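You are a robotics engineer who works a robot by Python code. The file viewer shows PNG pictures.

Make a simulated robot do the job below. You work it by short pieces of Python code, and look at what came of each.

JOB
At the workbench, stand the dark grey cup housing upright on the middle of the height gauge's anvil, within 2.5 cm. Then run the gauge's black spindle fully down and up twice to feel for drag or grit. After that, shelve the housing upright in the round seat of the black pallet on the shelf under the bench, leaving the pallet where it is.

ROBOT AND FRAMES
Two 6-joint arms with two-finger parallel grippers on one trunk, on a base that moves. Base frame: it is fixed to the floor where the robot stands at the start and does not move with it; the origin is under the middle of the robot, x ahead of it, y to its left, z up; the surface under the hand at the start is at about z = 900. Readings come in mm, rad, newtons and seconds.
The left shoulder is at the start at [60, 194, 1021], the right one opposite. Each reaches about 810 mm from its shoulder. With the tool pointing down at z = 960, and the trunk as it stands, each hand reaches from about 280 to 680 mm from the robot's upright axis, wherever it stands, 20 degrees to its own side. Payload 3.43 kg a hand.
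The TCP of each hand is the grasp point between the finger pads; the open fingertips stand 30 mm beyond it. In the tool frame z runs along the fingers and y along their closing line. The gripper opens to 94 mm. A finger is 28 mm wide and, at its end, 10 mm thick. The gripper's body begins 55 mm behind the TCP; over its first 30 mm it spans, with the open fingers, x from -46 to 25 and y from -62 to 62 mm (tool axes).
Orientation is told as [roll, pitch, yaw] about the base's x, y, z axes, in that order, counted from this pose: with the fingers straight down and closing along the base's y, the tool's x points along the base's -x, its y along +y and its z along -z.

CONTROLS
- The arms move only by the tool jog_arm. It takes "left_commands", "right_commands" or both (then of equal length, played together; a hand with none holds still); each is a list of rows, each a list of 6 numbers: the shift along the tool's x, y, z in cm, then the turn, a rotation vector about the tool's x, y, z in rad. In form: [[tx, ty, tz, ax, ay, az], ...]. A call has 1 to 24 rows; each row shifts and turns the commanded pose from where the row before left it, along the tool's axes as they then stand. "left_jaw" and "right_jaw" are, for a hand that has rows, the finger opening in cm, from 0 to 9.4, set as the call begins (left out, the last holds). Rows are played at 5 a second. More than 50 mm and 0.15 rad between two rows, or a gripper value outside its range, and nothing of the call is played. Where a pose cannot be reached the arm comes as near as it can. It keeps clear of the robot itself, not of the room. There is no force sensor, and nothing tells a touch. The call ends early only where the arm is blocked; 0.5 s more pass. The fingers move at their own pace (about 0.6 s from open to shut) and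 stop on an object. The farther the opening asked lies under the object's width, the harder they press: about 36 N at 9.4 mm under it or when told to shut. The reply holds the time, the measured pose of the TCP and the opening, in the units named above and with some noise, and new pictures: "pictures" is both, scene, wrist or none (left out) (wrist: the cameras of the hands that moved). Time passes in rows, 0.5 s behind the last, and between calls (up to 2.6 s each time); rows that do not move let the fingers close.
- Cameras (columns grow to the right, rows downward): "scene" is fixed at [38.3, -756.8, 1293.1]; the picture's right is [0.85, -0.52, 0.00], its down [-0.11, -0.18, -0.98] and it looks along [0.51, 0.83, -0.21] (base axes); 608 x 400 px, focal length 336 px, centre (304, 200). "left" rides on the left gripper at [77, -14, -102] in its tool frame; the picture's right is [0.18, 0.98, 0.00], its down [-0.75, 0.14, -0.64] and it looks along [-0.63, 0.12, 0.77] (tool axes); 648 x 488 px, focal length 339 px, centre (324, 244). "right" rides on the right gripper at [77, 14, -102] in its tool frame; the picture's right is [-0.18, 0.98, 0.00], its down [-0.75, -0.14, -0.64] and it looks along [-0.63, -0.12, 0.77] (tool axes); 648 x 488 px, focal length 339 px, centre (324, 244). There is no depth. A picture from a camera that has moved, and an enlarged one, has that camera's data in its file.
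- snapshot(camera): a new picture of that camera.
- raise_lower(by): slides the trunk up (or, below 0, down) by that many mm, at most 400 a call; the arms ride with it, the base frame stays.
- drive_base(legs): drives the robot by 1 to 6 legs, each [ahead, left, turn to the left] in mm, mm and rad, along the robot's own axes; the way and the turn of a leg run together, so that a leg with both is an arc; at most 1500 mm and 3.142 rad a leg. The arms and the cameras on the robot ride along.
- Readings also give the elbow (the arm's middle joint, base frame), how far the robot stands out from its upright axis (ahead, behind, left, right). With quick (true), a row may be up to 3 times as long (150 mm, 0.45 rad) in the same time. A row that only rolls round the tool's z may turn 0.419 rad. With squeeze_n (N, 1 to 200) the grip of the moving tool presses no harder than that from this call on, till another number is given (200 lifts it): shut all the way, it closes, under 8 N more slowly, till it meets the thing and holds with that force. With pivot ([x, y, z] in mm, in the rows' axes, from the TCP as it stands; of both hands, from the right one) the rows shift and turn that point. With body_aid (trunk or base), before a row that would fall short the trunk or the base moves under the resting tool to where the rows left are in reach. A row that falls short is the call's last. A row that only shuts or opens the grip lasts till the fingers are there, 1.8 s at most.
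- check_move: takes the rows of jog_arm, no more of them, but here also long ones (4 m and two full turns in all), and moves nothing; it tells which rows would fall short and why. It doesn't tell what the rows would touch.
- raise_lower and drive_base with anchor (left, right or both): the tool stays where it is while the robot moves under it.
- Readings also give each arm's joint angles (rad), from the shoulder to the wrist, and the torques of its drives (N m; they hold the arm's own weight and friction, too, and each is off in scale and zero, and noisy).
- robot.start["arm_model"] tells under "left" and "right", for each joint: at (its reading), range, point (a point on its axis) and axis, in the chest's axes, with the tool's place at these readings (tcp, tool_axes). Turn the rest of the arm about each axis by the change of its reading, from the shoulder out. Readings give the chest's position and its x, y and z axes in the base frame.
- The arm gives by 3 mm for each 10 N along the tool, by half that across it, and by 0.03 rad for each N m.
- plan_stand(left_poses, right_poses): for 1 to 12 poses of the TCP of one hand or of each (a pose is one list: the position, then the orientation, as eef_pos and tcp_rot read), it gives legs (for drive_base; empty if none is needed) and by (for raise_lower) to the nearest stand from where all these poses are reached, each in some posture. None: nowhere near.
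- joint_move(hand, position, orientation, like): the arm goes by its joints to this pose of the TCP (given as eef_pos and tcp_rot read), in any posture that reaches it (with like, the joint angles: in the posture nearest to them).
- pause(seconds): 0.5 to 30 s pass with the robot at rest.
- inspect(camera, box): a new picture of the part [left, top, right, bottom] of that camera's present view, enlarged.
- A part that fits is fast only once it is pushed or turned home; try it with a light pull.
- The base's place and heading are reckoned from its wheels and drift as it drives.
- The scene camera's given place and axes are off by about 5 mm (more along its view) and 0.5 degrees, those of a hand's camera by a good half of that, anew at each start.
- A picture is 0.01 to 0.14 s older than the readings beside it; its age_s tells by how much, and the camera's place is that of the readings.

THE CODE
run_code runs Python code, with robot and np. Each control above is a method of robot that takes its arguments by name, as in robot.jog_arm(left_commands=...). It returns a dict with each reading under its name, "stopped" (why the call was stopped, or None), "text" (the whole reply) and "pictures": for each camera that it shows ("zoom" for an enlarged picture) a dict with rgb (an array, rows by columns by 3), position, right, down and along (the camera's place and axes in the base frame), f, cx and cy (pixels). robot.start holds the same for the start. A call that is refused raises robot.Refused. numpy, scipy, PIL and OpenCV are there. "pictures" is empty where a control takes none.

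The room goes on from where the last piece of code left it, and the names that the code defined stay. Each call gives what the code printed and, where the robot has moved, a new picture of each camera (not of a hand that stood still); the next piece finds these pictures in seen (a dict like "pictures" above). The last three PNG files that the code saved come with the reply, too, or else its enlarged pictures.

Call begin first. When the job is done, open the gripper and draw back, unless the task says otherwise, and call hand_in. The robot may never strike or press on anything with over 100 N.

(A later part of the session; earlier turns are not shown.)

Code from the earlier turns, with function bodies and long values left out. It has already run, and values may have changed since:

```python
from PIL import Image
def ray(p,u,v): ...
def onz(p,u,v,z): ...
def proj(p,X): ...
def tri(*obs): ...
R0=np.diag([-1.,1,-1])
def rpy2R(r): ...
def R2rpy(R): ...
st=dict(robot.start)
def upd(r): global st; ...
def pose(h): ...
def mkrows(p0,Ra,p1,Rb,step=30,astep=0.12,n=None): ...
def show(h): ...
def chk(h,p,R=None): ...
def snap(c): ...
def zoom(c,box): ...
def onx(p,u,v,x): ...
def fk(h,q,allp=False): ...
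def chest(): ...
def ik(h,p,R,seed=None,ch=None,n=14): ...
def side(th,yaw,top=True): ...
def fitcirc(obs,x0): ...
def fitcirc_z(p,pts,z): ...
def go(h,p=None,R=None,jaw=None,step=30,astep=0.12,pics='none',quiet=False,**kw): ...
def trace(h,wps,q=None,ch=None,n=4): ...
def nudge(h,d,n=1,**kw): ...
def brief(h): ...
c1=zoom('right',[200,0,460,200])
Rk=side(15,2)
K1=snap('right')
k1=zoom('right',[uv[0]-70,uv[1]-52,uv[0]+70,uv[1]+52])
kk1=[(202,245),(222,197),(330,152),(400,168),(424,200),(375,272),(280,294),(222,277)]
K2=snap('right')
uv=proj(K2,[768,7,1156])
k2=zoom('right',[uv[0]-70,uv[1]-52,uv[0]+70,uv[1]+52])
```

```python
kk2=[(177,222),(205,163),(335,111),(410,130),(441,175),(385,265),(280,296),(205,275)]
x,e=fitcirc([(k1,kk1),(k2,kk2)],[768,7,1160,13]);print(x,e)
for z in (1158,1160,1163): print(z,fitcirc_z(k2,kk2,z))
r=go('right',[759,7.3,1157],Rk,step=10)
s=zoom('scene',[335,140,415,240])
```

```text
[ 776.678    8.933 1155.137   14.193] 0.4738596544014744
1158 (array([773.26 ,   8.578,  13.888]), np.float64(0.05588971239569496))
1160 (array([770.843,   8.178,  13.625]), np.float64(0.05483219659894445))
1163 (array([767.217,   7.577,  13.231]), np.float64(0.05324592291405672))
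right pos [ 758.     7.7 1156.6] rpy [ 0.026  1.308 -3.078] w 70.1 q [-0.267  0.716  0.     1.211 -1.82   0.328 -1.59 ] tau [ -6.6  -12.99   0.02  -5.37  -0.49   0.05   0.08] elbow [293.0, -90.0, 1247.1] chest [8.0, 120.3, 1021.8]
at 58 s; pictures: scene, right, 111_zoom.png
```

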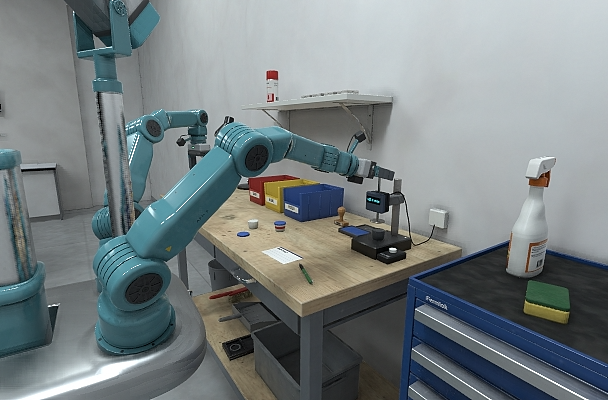

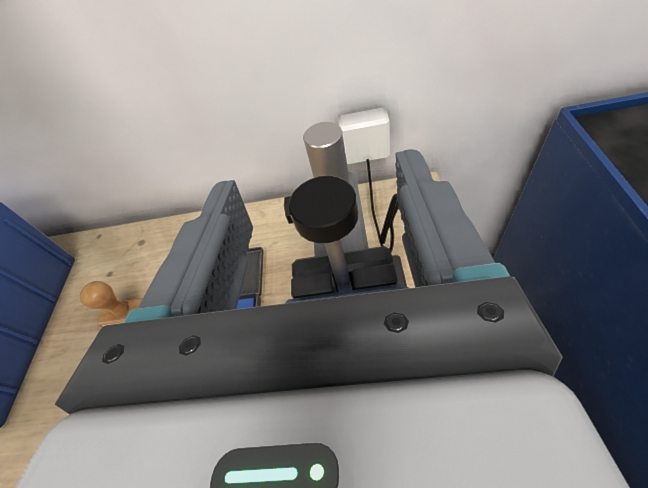

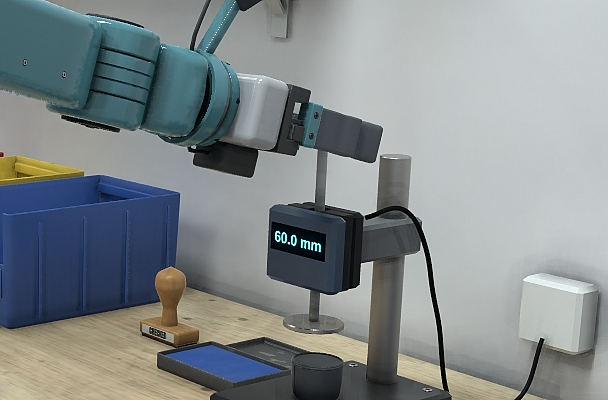

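```python
nudge('right',[3,-0.5,0]);brief('right')
upd(robot.jog_arm(right_commands=[[0]*6]*6,right_jaw=0,squeeze_n=20,pictures='none'));brief('right')
def gview(): return zoom('scene',[350,160,410,250])['rgb']
def sheet(ims,name,n=None):
    n=n or len(ims)
    while len(ims)%n: ims=ims+[np.zeros_like(ims[0])]
    Image.fromarray(np.vstack([np.hstack(ims[i:i+n]) for i in range(0,len(ims),n)])).save(name)
ims=[gview()]
for d in (-10,-10,-6):
    nudge('right',[0,0,d],n=3);brief('right');ims.append(gview())
print(ims[0].shape)
sheet(ims,'s1.png',2)
```

```text
[ 762.7    6.9 1157.3] [ 0.026  1.306 -3.079] 70.1 [ -6.32 -12.51   0.26  -5.72  -0.42  -0.02   0.05]
[ 764.     4.6 1157.2] [ 0.021  1.309 -3.087] 27.5 [ -9.57 -11.91   0.35  -5.58  -0.37  -0.59  -0.01]
[ 763.2    4.7 1149.4] [ 0.022  1.311 -3.089] 27.5 [ -8.8  -11.03   0.21  -4.72  -0.42  -0.39   0.09]
[ 762.9    5.7 1138.8] [ 0.021  1.311 -3.092] 27.5 [ -9.   -10.73   0.36  -5.06  -0.31  -0.41  -0.02]
[ 763.9    5.5 1131.9] [ 0.021  1.311 -3.092] 27.5 [ -8.49 -11.06   0.21  -4.95  -0.23  -0.26  -0.06]
(400, 608, 3)
at 65 s; pictures: scene, right, s1.png
```

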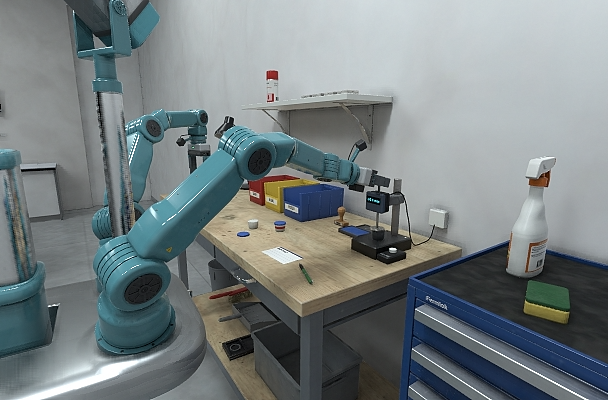

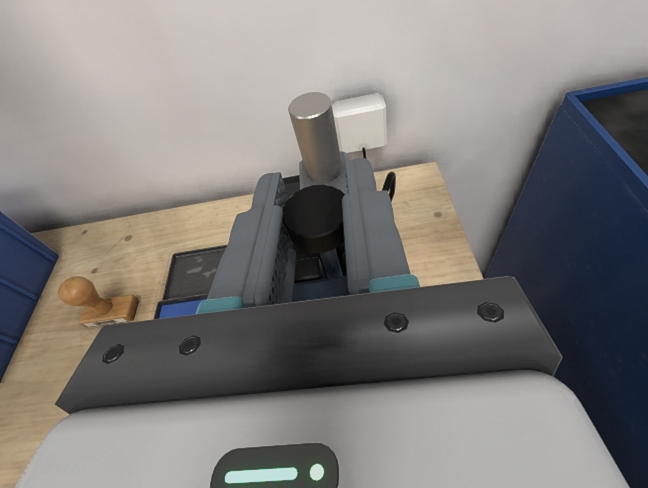

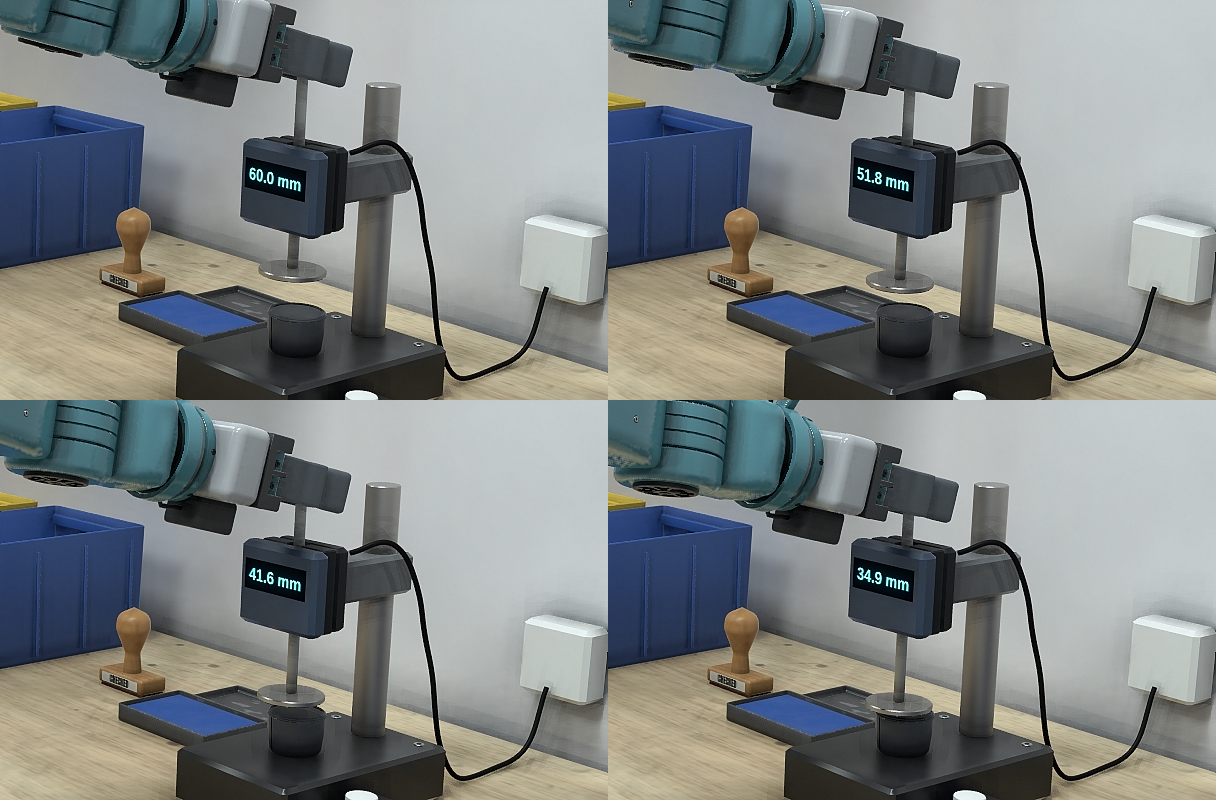

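```python
ims=[]
for d in ([0,-1.5,-3],[0,0,-3],[0,0,-2],[0,0,-2]):
    nudge('right',d,n=2);brief('right');ims.append(gview())
sheet(ims,'s2.png',2)
```

```text
[ 763.6    6.  1129.6] [ 0.021  1.312 -3.091] 27.5 [ -7.24 -12.01   0.14  -4.66  -0.27   0.06  -0.06]
[ 763.5    5.9 1128.3] [ 0.021  1.312 -3.091] 27.5 [-6.37 -9.12  0.35 -3.37 -0.04 -0.11  0.01]
[ 763.5    5.9 1128.3] [ 0.021  1.314 -3.092] 27.5 [-5.6  -8.37  0.2  -2.53  0.08 -0.17 -0.01]
[ 763.5    5.9 1128.2] [ 0.021  1.317 -3.092] 27.5 [-4.97 -6.31 -0.07 -1.1   0.33 -0.29  0.01]
at 68 s; pictures: scene, right, s2.png
```

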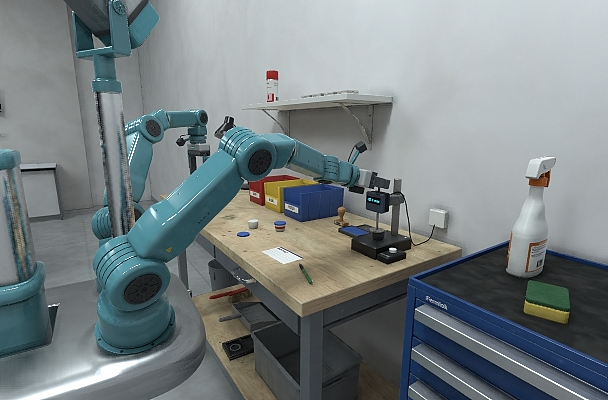

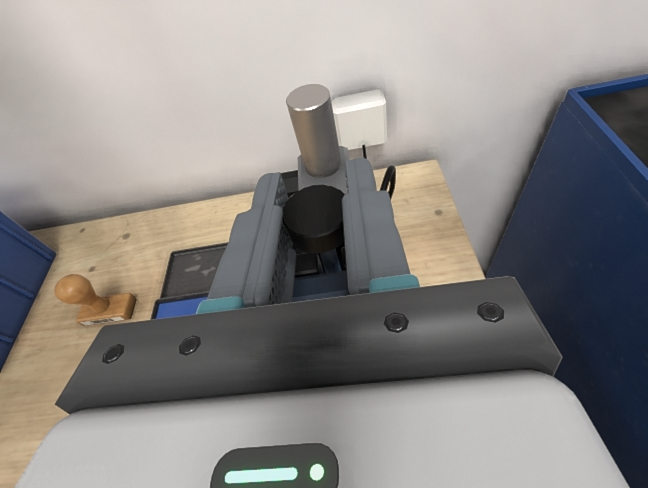

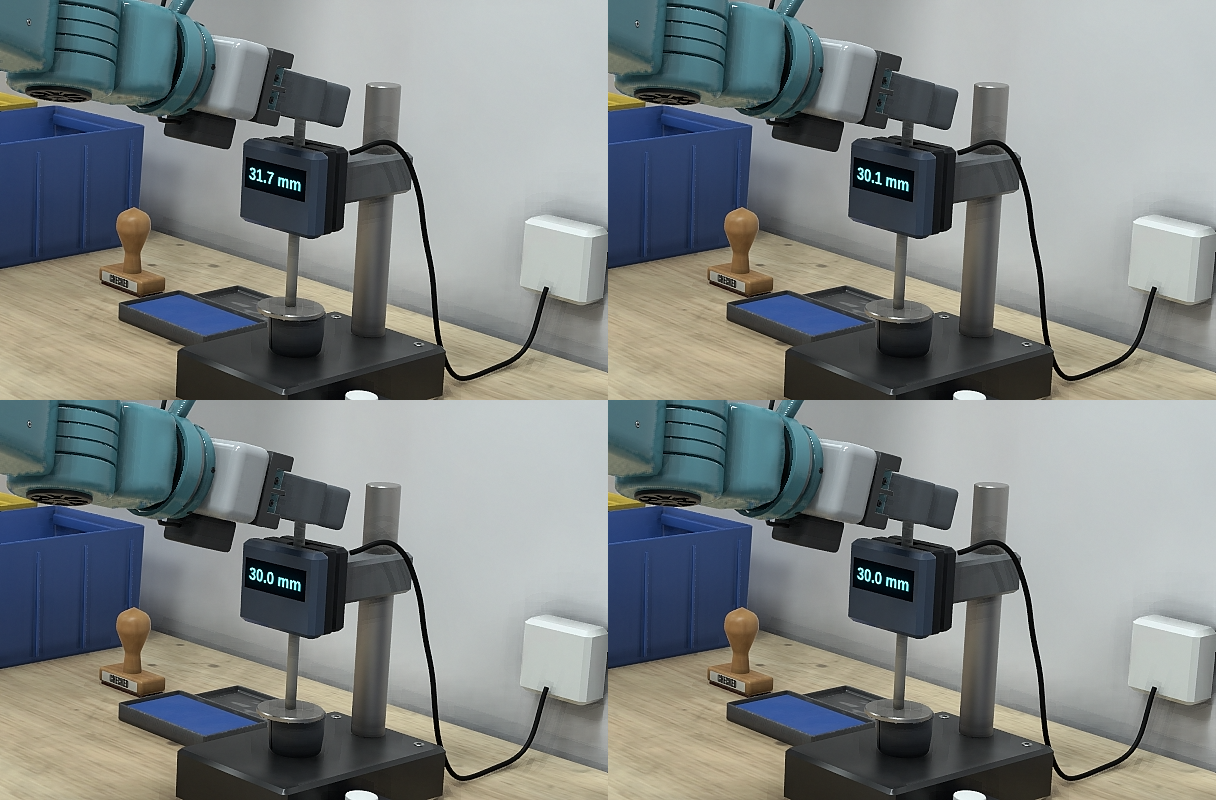

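```python
ims=[]
for d,n in ((16,4),(18,4),(3,1),(2,1)):
    nudge('right',[0,0,d],n=n);brief('right');ims.append(gview())
sheet(ims,'s3.png',2)
```

```text
[ 763.     4.8 1137.4] [ 0.02   1.307 -3.09 ] 27.4 [ -7.99 -11.13  -0.01  -5.16  -0.51  -0.18   0.06]
[ 763.8    5.3 1154.9] [ 0.021  1.306 -3.091] 27.4 [ -9.01 -11.97   0.32  -5.32  -0.48  -0.47   0.  ]
[ 763.     5.2 1157.5] [ 0.021  1.306 -3.091] 27.4 [ -9.1  -11.93   0.15  -5.29  -0.36  -0.56  -0.05]
[ 763.     5.2 1157.6] [ 0.021  1.306 -3.091] 27.4 [-10.21 -14.16   0.28  -6.56  -0.58  -0.62  -0.1 ]
at 71 s; pictures: scene, right, s3.png
```

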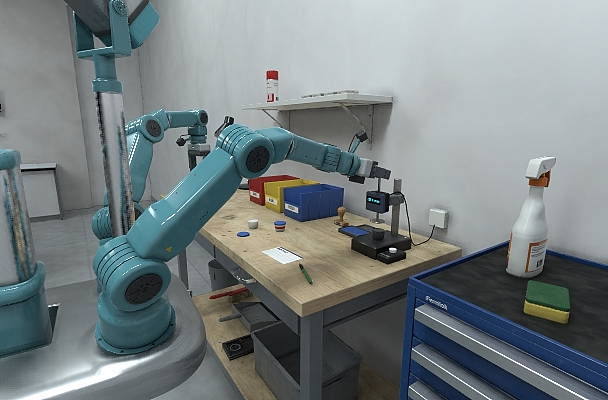

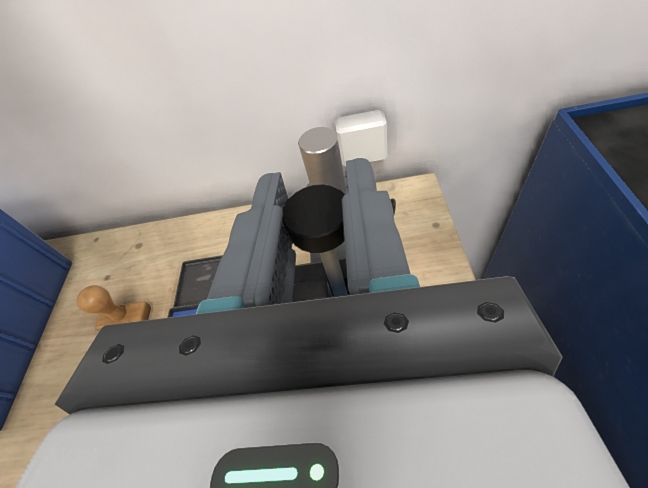

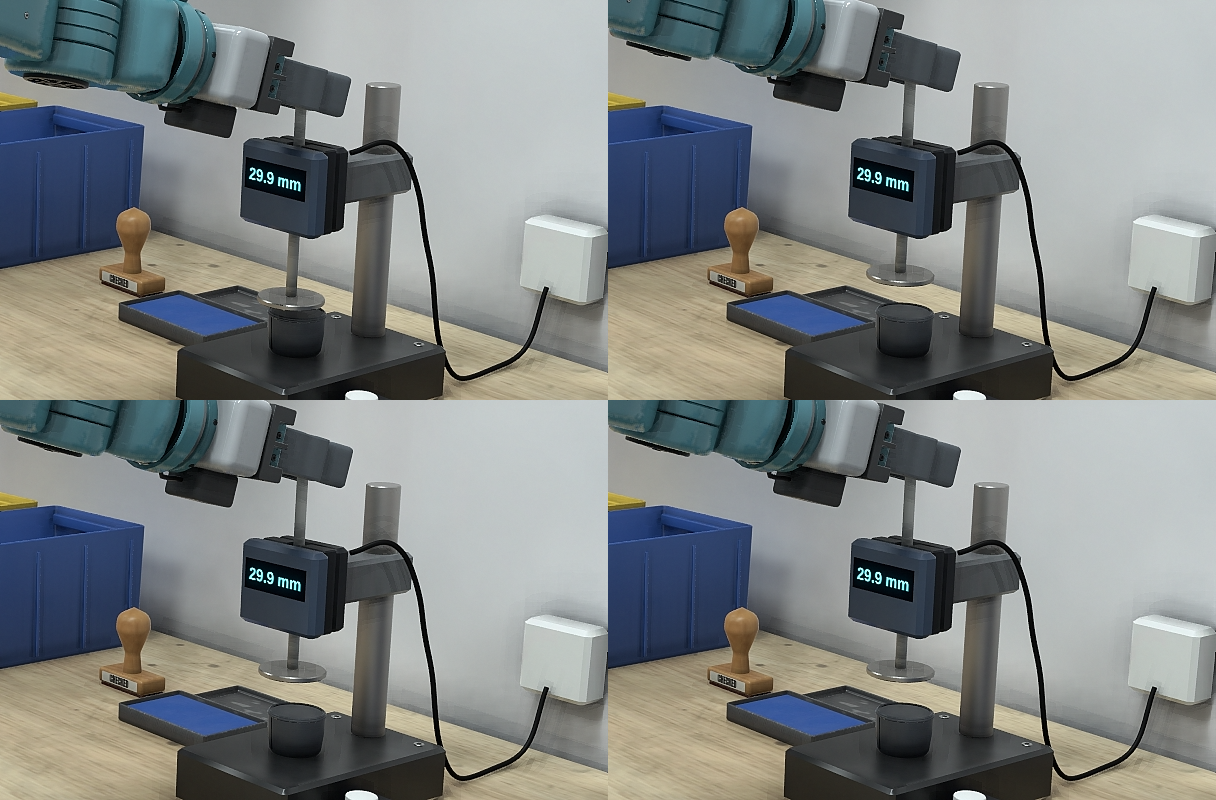

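```python
ims=[]
for d,n in ((-30,8),(-7,3)):
    nudge('right',[0,0,d],n=n);brief('right');ims.append(gview())
for d,n in ((30,8),(7,3)):
    nudge('right',[0,0,d],n=n);brief('right');ims.append(gview())
sheet(ims,'s4.png',2)
```

```text
[ 764.1    5.4 1130.2] [ 0.019  1.311 -3.092] 27.4 [ -8.24 -11.11   0.29  -4.82  -0.18  -0.23  -0.07]
[ 763.1    5.1 1127.4] [ 0.02   1.313 -3.092] 27.4 [-4.61 -7.59  0.19 -1.39  0.16 -0.17  0.02]
[ 763.9    4.6 1150.9] [ 0.021  1.305 -3.091] 27.4 [ -8.19 -11.76   0.17  -5.47  -0.33  -0.32  -0.06]
[ 762.7    5.2 1157.1] [ 0.021  1.304 -3.091] 27.4 [-10.47 -13.98   0.    -6.29  -0.76  -0.59   0.05]
at 77 s; pictures: scene, s4.png
```

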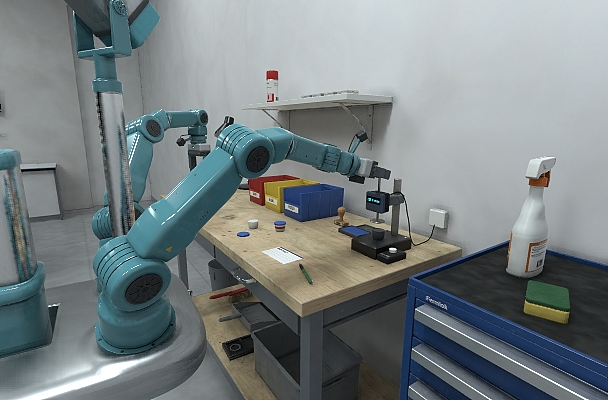

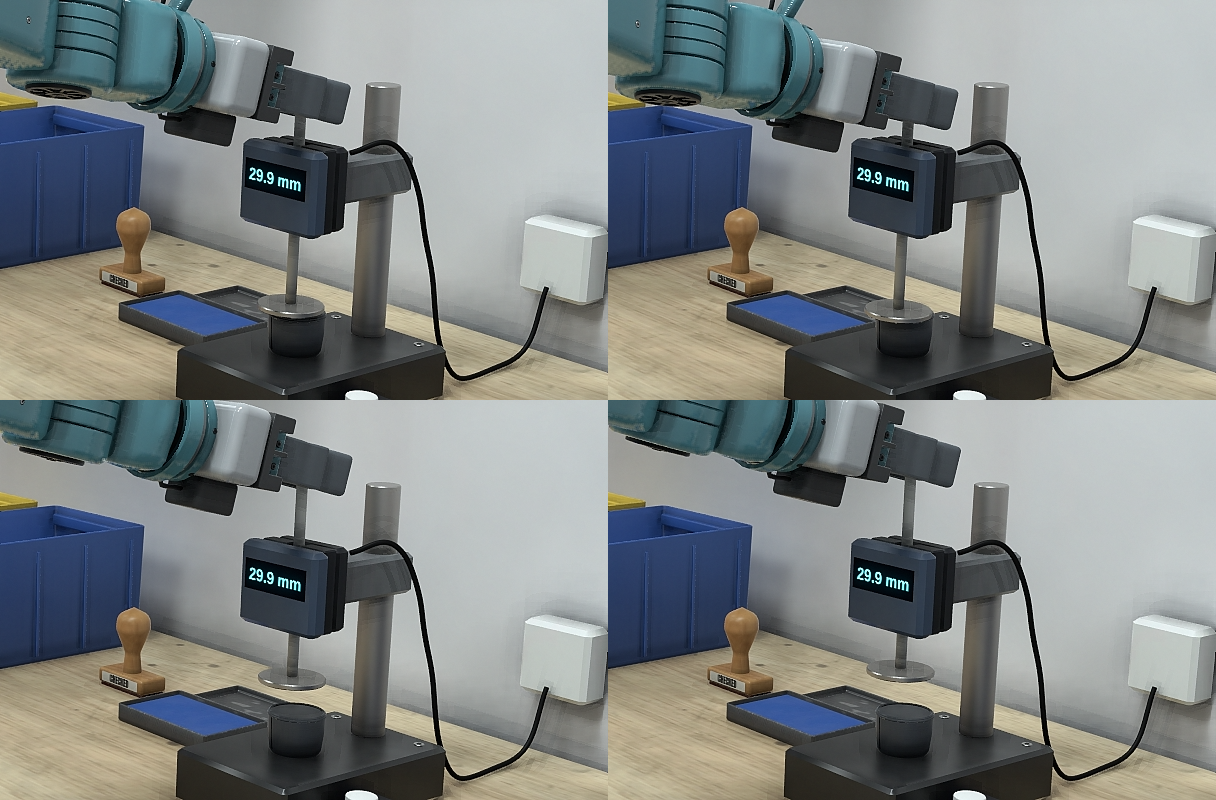

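```python
nudge('right',[0,-2,-1.5]);brief('right')
upd(robot.jog_arm(right_commands=[[0]*6]*4,right_jaw=7.0,pictures='none'));brief('right')
nudge('right',[-85,-3,10],n=6);brief('right')
v1=gview()
Rp=side(24,2)
r=go('right',[670,3,1060],Rp,step=25)
r=go('right',[680,4,985],Rp,step=20)
r=go('right',[725,5.5,976],Rp,step=15)
sheet([v1,gview()],'s5.png',2)
```

```text
[ 762.7    5.2 1157.1] [ 0.021  1.305 -3.091] 27.4 [ -7.24 -13.5    0.25  -5.45  -0.51  -0.11  -0.02]
[ 763.     3.6 1159.1] [ 0.021  1.305 -3.09 ] 69.9 [ -6.78 -12.44   0.17  -5.52  -0.38   0.01   0.01]
[ 679.3    1.  1167.4] [ 0.019  1.305 -3.091] 69.9 [-5.26 -9.65  0.39 -5.67 -0.4   0.28 -0.03]
right pos [ 670.3    2.1 1060. ] rpy [-0.006  1.15  -3.111] w 69.9 q [-0.251  0.546  0.     1.756 -2.267  0.45  -1.051] tau [ -5.54 -11.01   0.41  -5.33  -0.45   0.47   0.04] elbow [259.3, -114.1, 1276.5] chest [8.5, 119.9, 1021.2]
right pos [678.6   3.5 985.4] rpy [ 0.004  1.156 -3.1  ] w 69.9 q [-0.19   0.7    0.     1.784 -2.592  0.565 -0.737] tau [ -6.22 -11.83   0.05  -4.36  -0.36   0.68  -0.03] elbow [295.3, -107.7, 1244.7] chest [7.0, 120.3, 1021.0]
right pos [725.8   5.3 975.5] rpy [ 0.005  1.154 -3.099] w 69.9 q [-0.169  0.827  0.     1.553 -2.527  0.469 -0.831] tau [ -6.78 -12.36   0.17  -5.17  -0.3    0.59  -0.03] elbow [322.1, -97.2, 1214.1] chest [7.3, 120.4, 1021.0]
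at 84 s; pictures: scene, right, s5.png
```

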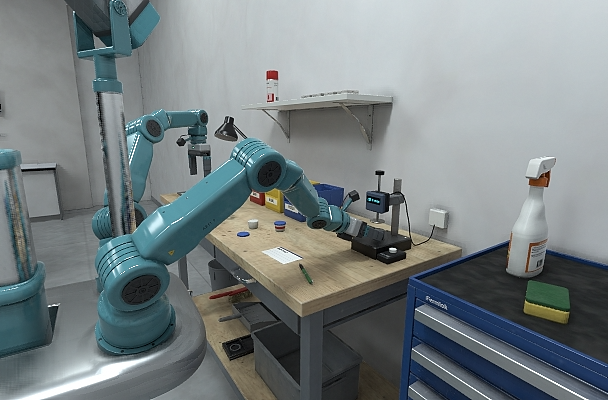

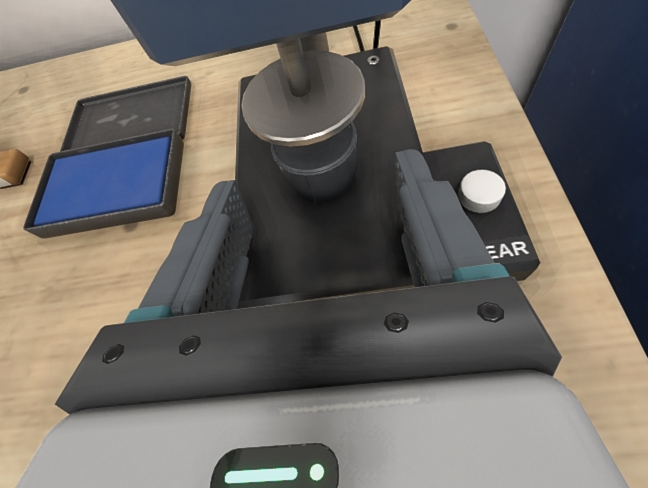

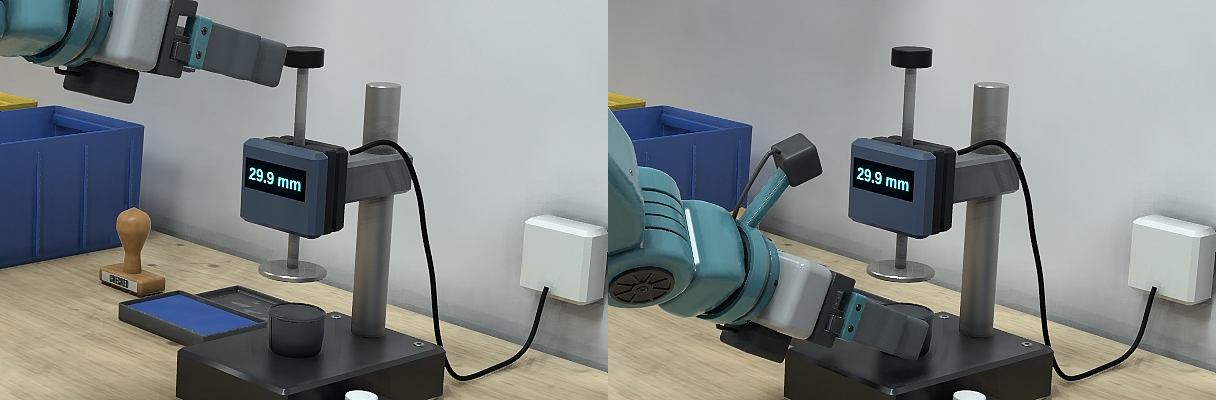

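```python
r=go('right',[765,7,971],Rp,step=10)
v1=gview()
upd(robot.jog_arm(right_commands=[[0]*6]*6,right_jaw=0,squeeze_n=15,pictures='none'));brief('right')
grasp2=pose('right')
nudge('right',[0,0,5],n=2);brief('right')
sheet([v1,gview()],'s5.png',2)
```

```text
right pos [765.8   9.1 971. ] rpy [-0.005  1.147 -3.111] w 69.9 q [-0.159  0.939  0.     1.321 -2.36   0.368 -1.014] tau [ -6.67 -13.81   0.19  -5.15  -0.38   0.48   0.  ] elbow [341.5, -84.8, 1185.0] chest [6.9, 119.8, 1020.4]
[765.    7.8 972.4] [-0.008  1.146 -3.119] 40.0 [ -7.31 -14.1    0.31  -5.08  -0.41   0.53  -0.01]
[765.6   7.2 976.5] [-0.004  1.146 -3.114] 40.0 [ -7.27 -14.37   0.48  -5.08  -0.34   0.44  -0.03]
at 89 s; pictures: scene, right, s5.png
```

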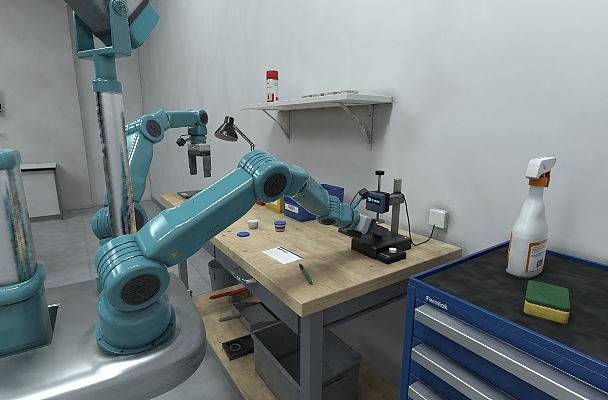

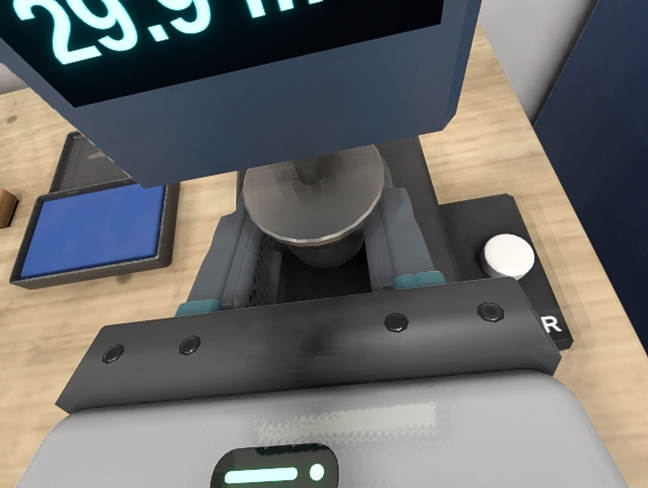

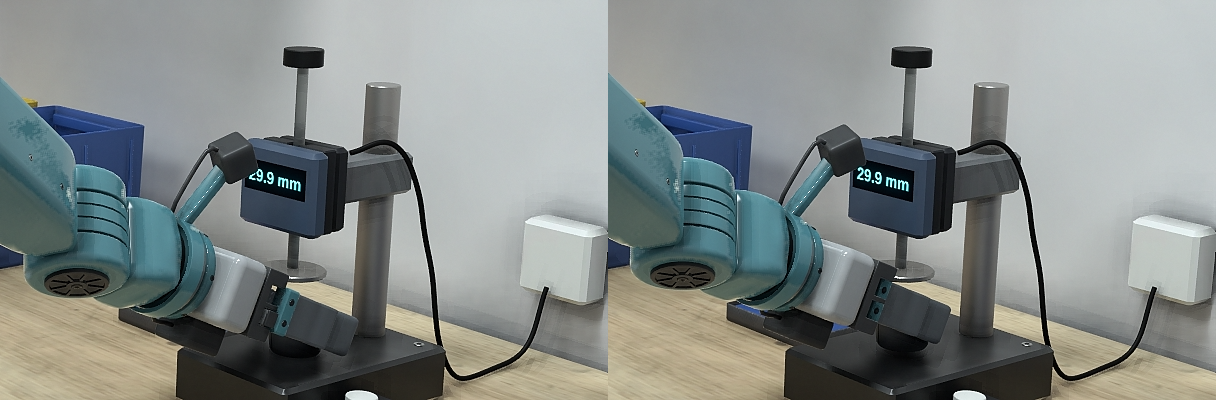

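```python
nudge('right',[-40,-1,2],n=4);brief('right')
r=go('right',[595,5,980],Rp,step=20)
r=go('right',[595,5,938],Rp,step=10)
s=zoom('scene',[280,200,380,280])
```

```text
[724.2   6.1 977.4] [-0.008  1.147 -3.116] 40.0 [ -6.62 -12.79   0.29  -5.05  -0.34   0.57   0.01]
right pos [596.9   8.2 979.7] rpy [ 0.001  1.154 -3.108] w 40.0 q [-0.244  0.555  0.     2.138 -2.642  0.763 -0.609] tau [-5.45 -9.36  0.29 -4.12 -0.34  0.87  0.02] elbow [259.6, -113.8, 1277.6] chest [6.9, 119.8, 1020.4]
right pos [592.1   3.3 938.8] rpy [ 0.001  1.154 -3.108] w 40.0 q [-0.197  0.654  0.     2.166 -2.751  0.869 -0.513] tau [ -5.2  -10.23   0.08  -3.58  -0.37   0.77   0.01] elbow [286.3, -113.0, 1252.3] chest [6.7, 119.8, 1020.4]
at 94 s; pictures: scene, right, 168_zoom.png
```

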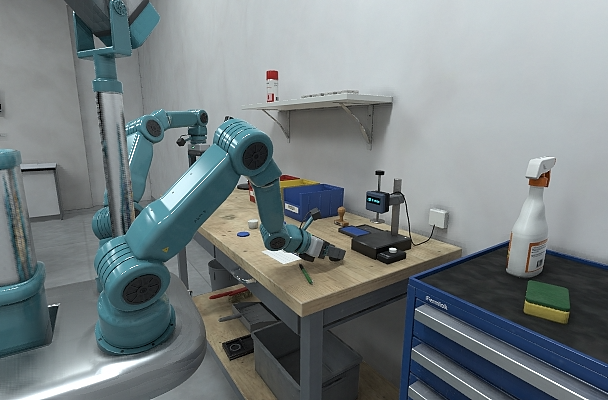

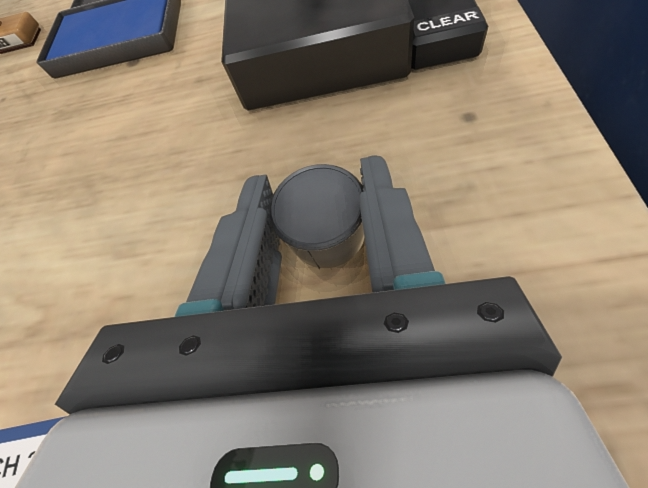

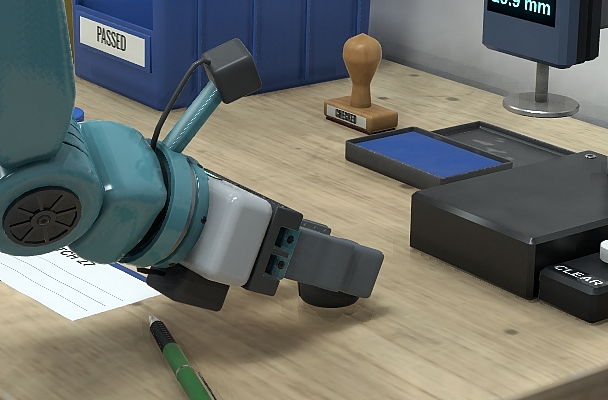

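```python
for d in (-4,-2,-2,-2,-2):
    z0=st['right_eef_pos'][2]
    nudge('right',[0,0,d]);brief('right')
    if st['right_joint torques'][5]<0.35: break
s=zoom('scene',[300,225,360,270])
```

```text
[592.9   2.8 934.7] [ 0.003  1.156 -3.108] 40.0 [-5.03 -9.89  0.2  -3.78 -0.53  0.94  0.08]
[594.1   2.8 932.8] [ 0.003  1.156 -3.108] 40.0 [ -5.27 -10.     0.39  -3.33  -0.47   0.79   0.01]
[593.3   4.3 933.6] [ 0.003  1.158 -3.11 ] 40.0 [-4.43 -8.41  0.23 -2.79 -0.33  0.44  0.04]
[593.6   4.2 933.3] [-0.004  1.161 -3.114] 40.0 [-3.87 -7.52  0.47 -2.07 -0.15  0.16  0.02]
at 96 s; pictures: scene, right, 174_zoom.png
```

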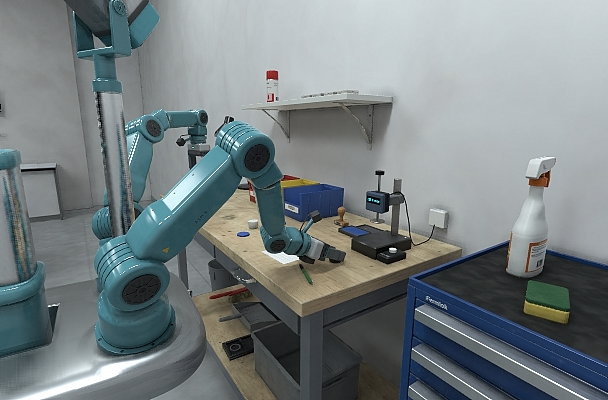

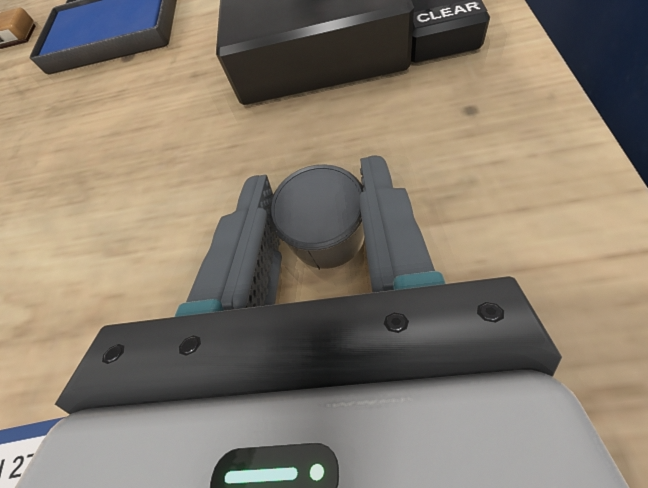

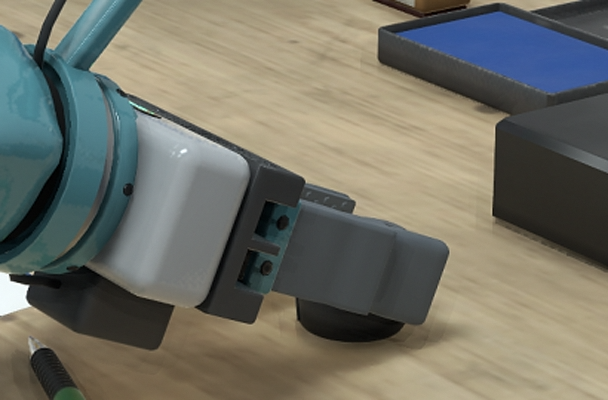

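```python
nudge('right',[0,0,4]);brief('right')
upd(robot.jog_arm(right_commands=[[0]*6]*4,right_jaw=8.0,pictures='none'));brief('right')
nudge('right',[-10,0,60],n=5);brief('right')
trace('right',[([560,5,1040],side(50,0)),([540,5,1030],side(90,0))],n=4)
print(ik('right',[605,4,945],R0))
```

```text
[593.5   4.3 934. ] [ 0.001  1.155 -3.107] 40.0 [ -5.82 -10.54   0.16  -3.36  -0.37   0.81   0.  ]
[593.2   2.7 932.9] [ 0.001  1.155 -3.107] 80.1 [-5.13 -9.99  0.23 -3.47 -0.4   0.85 -0.01]
[583.8   4.4 994.3] [ 0.003  1.155 -3.105] 80.1 [-5.06 -9.28  0.24 -3.82 -0.45  0.78 -0.02]
[ 577.85     4.55  1005.725] [-0.29   0.433  0.     2.13  -2.352  0.589 -0.861]
[ 571.9     4.7  1017.15] [-0.317  0.388  0.     2.064 -1.96   0.488 -1.225]
[ 565.95     4.85  1028.575] [-0.339  0.363  0.     1.983 -1.488  0.479 -1.674]
[ 560.    5. 1040.] [-0.356  0.355  0.     1.888 -1.091  0.56  -2.051]
[ 555.     5.  1037.5] [-0.35   0.397  0.     1.751 -0.754  0.719 -2.372]
[ 550.    5. 1035.] [-0.338  0.461  0.     1.602 -0.554  0.918 -2.558]
[ 545.     5.  1032.5] [-0.321  0.542  0.     1.441 -0.428  1.133 -2.671]
[ 540.    5. 1030.] [-0.302  0.64   0.     1.268 -0.342  1.355 -2.743]
[array([-0.215,  0.926,  0.   ,  1.013,  2.786, -1.298, -2.812]), array([-0.214,  0.926,  0.   ,  1.013, -0.355,  1.298,  0.329])]
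at 99 s; pictures: scene, right
```

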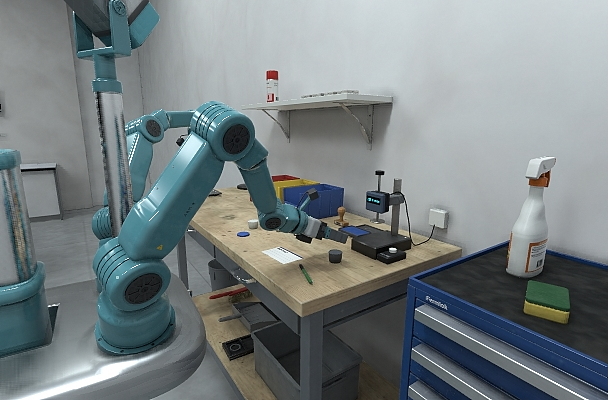

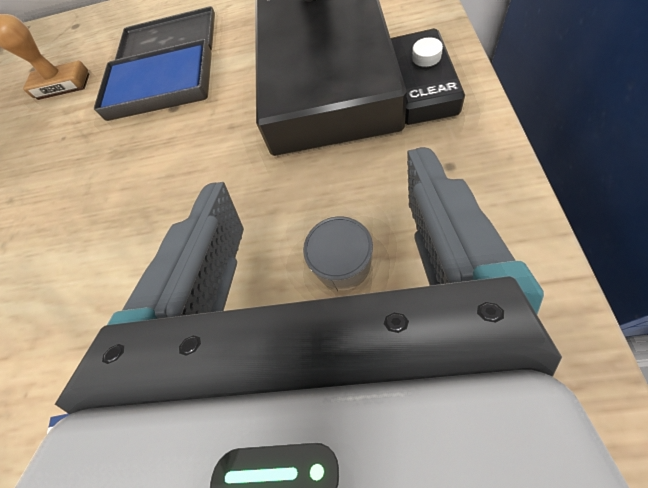

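```python
r=go('right',[560,5,1040],side(50,0),astep=0.08)
r=go('right',[540,5,1030],side(90,0),astep=0.1)
r=upd(robot.jog_arm(right_commands=[[0,0,0,0,0,np.pi/10]]*10,pictures='none'));show('right')
r=go('right',[595,4,985],R0,step=20)
D1=snap('right');uv=proj(D1,[604,4,920]);d1=zoom('right',[uv[0]-70,uv[1]-52,uv[0]+70,uv[1]+52])
for bx in (-80,-30,20):
  for by in (720,810):
    ch=(np.array([bx,by,575.]),np.eye(3))
    for p in ([493,619,310],[493,619,400],[300,619,400]):
        s=ik('right',p,R0,seed=[0,1,0,1.3,-0.3,1.2,0.3],ch=ch)
        print(bx,by,p,s[0] if s else None, fk('right',s[0],True)[2][3]+ch[0] if s else '')
```

```text
right pos [ 560.6    4.3 1039.8] rpy [ 0.001  0.699 -3.137] w 80.1 q [-0.354  0.351  0.     1.892 -1.089  0.555 -2.058] tau [-4.54 -8.34  0.14 -4.72 -0.33 -0.17 -0.01] elbow [201.8, -128.5, 1308.9] chest [6.8, 119.7, 1020.4]
right pos [ 540.7    4.3 1029.4] rpy [-0.003 -0.004 -3.138] w 80.1 q [-0.298  0.635  0.     1.279 -0.337  1.349 -2.747] tau [ -5.61 -10.89   0.25  -4.93   0.06   0.08  -0.04] elbow [274.1, -95.1, 1264.1] chest [7.1, 119.7, 1020.4]
right pos [ 539.5    4.7 1029.7] rpy [ 0.003  0.001 -0.009] w 80.1 q [-0.3    0.634  0.     1.283 -0.34   1.346  0.405] tau [ -5.96 -11.27   0.3   -4.4    0.03  -0.01  -0.02] elbow [275.7, -94.2, 1263.4] chest [6.6, 119.9, 1020.4]
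right pos [594.3   2.2 985.3] rpy [-0.001  0.002  0.005] w 80.1 q [-0.241  0.857  0.     1.018 -0.347  1.37   0.325] tau [ -7.02 -13.09   0.14  -4.73  -0.05   0.01   0.04] elbow [323.8, -76.7, 1211.3] chest [7.8, 119.5, 1020.6]
-80 720 [493, 619, 310] [-0.13   1.147  0.     1.271 -0.478  0.831  0.475] [282.146 528.748 681.737]
-80 720 [493, 619, 400] [-0.189  0.977  0.     1.288 -0.416  0.987  0.439] [258.556 524.426 733.432]
-80 720 [300, 619, 400] [-0.297  0.579  0.     2.206 -0.66   0.564  0.896] [174.571 496.686 827.988]
-80 810 [493, 619, 310] [ 0.034  1.064  0.     1.325 -0.496  0.804  0.323] [275.313 563.677 688.083]
-80 810 [493, 619, 400] [-0.026  0.892  0.     1.342 -0.431  0.963  0.285] [249.833 563.036 739.687]
-80 810 [300, 619, 400] [-0.042  0.462  0.     2.258 -0.712  0.552  0.678] [153.176 530.027 830.701]
-30 720 [493, 619, 310] [-0.144  1.032  0.     1.562 -0.568  0.682  0.613] [318.299 519.095 714.773]
-30 720 [493, 619, 400] [-0.209  0.846  0.     1.577 -0.463  0.849  0.54 ] [286.025 513.09  767.33 ]
-30 720 [300, 619, 400] [-0.348  0.51   0.     2.39  -0.761  0.486  1.069] [204.763 495.682 841.945]
-30 810 [493, 619, 310] [ 0.037  0.946  0.     1.611 -0.594  0.659  0.45 ] [308.686 551.649 719.7  ]
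-30 810 [493, 619, 400] [-0.029  0.758  0.     1.626 -0.483  0.829  0.372] [274.25  551.188 772.2  ]
-30 810 [300, 619, 400] [-0.05   0.376  0.     2.449 -0.837  0.48   0.83 ] [179.206 525.382 843.876]
20 720 [493, 619, 310] [-0.161  0.945  0.     1.805 -0.691  0.56   0.782] [355.006 513.316 739.062]
20 720 [493, 619, 400] [-0.233  0.739  0.     1.82  -0.52   0.737  0.649] [313.929 505.095 793.067]
20 720 [300, 619, 400] [-0.419  0.454  0.     2.563 -0.886  0.416  1.285] [236.224 498.037 853.445]
20 810 [493, 619, 310] [ 0.042  0.854  0.     1.853 -0.73   0.539  0.61 ] [342.866 542.478 743.074]
20 810 [493, 619, 400] [-0.033  0.644  0.     1.868 -0.547  0.719  0.465] [299.059 542.151 797.067]
20 810 [300, 619, 400] None
at 106 s; pictures: scene, right, 185_zoom.png
```

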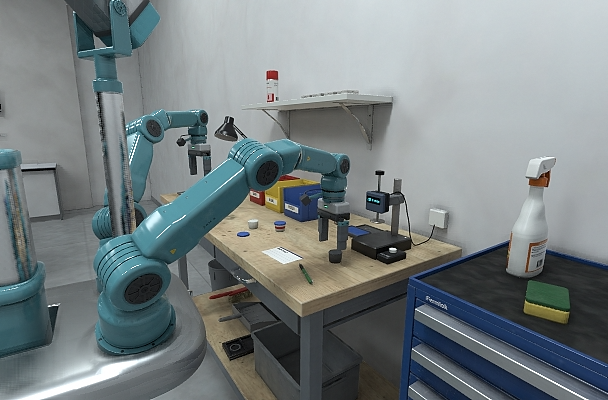

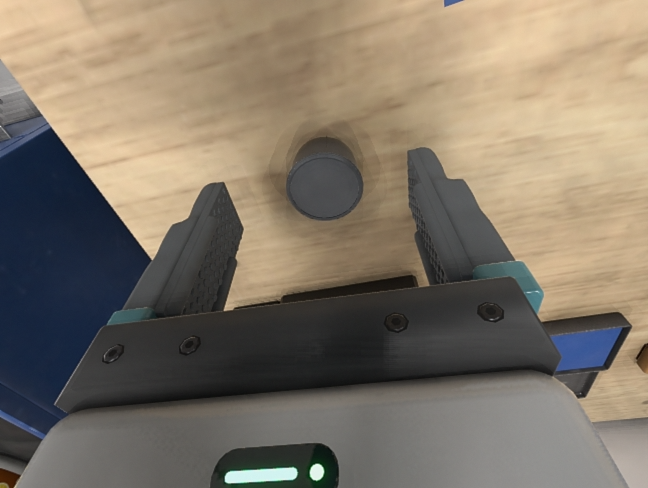

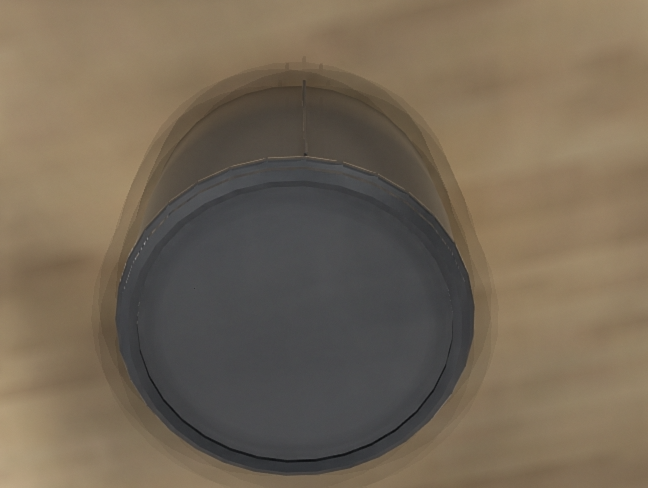

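```python
x,e=fitcirc_z(d1,[(117,312),(474,312),(295,474),(160,415),(430,420),(300,163),(180,200),(420,205)],929);print(x,e)
print(fitcirc_z(d1,[(304,86),(240,95),(370,103),(190,135),(415,145)],900))
r=go('right',[x[0],x[1]+2,965],R0,step=10)
r=go('right',[x[0],x[1]+2,946],R0,step=10)
d2=zoom('right',[200,100,440,280])
s=zoom('scene',[305,225,365,270])
```

```text
[608.873  -0.237  20.326] 0.24302798156082872
(array([609.489,  -0.074,  17.499]), np.float64(0.19658222828746474))
right pos [609.7   2.5 965. ] rpy [-0.003  0.001  0.008] w 80.1 q [-0.223  0.927  0.     0.942 -0.349  1.367  0.307] tau [ -6.88 -13.58   0.25  -4.38  -0.08   0.     0.04] elbow [337.4, -73.4, 1198.1] chest [8.3, 119.6, 1020.6]
right pos [609.1   3.6 944.9] rpy [-0.004  0.003 -0.004] w 80.1 q [-0.211  0.937  0.     0.991 -0.356  1.307  0.325] tau [ -6.85 -13.67   0.34  -4.74   0.03   0.07  -0.02] elbow [342.8, -74.1, 1194.2] chest [8.3, 119.7, 1020.6]
at 108 s; pictures: scene, right, 189_zoom.png, 190_zoom.png
```

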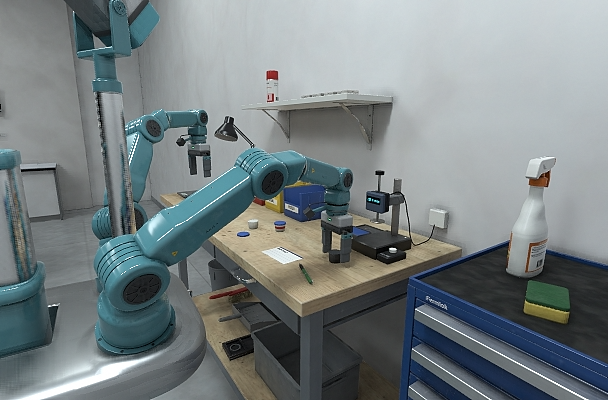

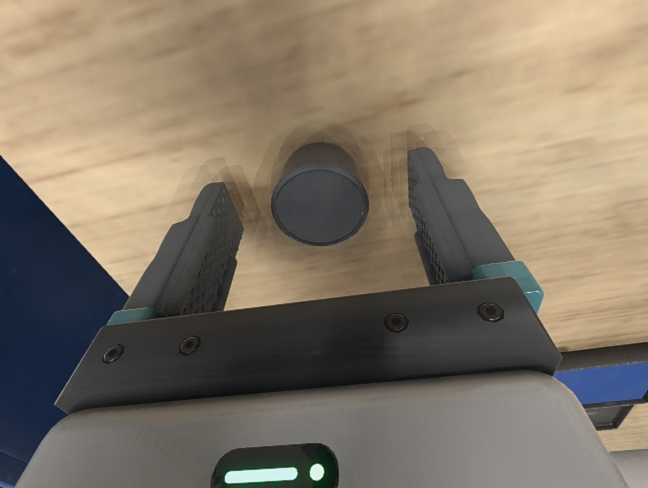

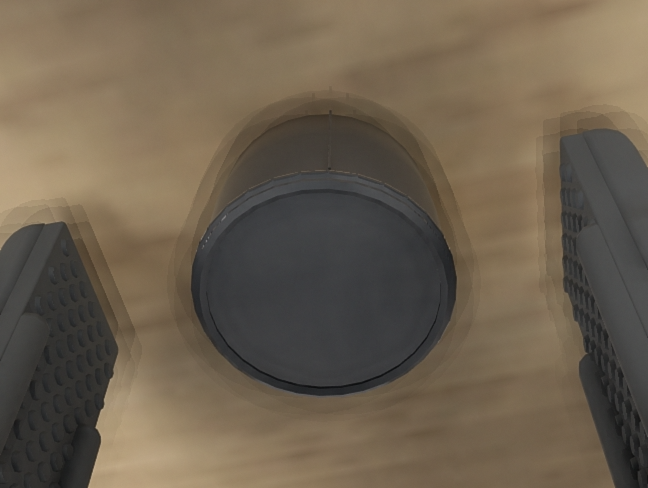

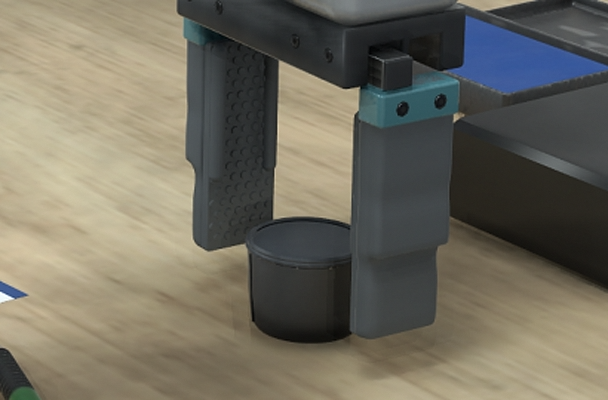

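```python
nudge('right',[-1.5,-0.5,0]);brief('right')
upd(robot.jog_arm(right_commands=[[0]*6]*6,right_jaw=0,squeeze_n=18,pictures='none'));brief('right')
grasp3=pose('right')
e0=zoom('right',[240,120,400,260])
nudge('right',[0,0,30],n=4);brief('right')
e1=zoom('right',[240,120,400,260])
s=zoom('scene',[305,220,365,265])
```

```text
[607.1   3.  943.7] [-0.004  0.002 -0.002] 80.1 [ -6.65 -13.6    0.37  -4.62  -0.02  -0.04   0.05]
[607.    2.9 943.7] [-0.004  0.002 -0.004] 40.2 [ -6.82 -13.51   0.16  -4.73   0.01   0.05   0.  ]
[606.7   3.9 974.2] [-0.004  0.002 -0.002] 40.2 [ -6.93 -13.52   0.1   -4.72   0.05   0.12   0.  ]
at 113 s; pictures: scene, right, 194_zoom.png, 196_zoom.png, 197_zoom.png
```

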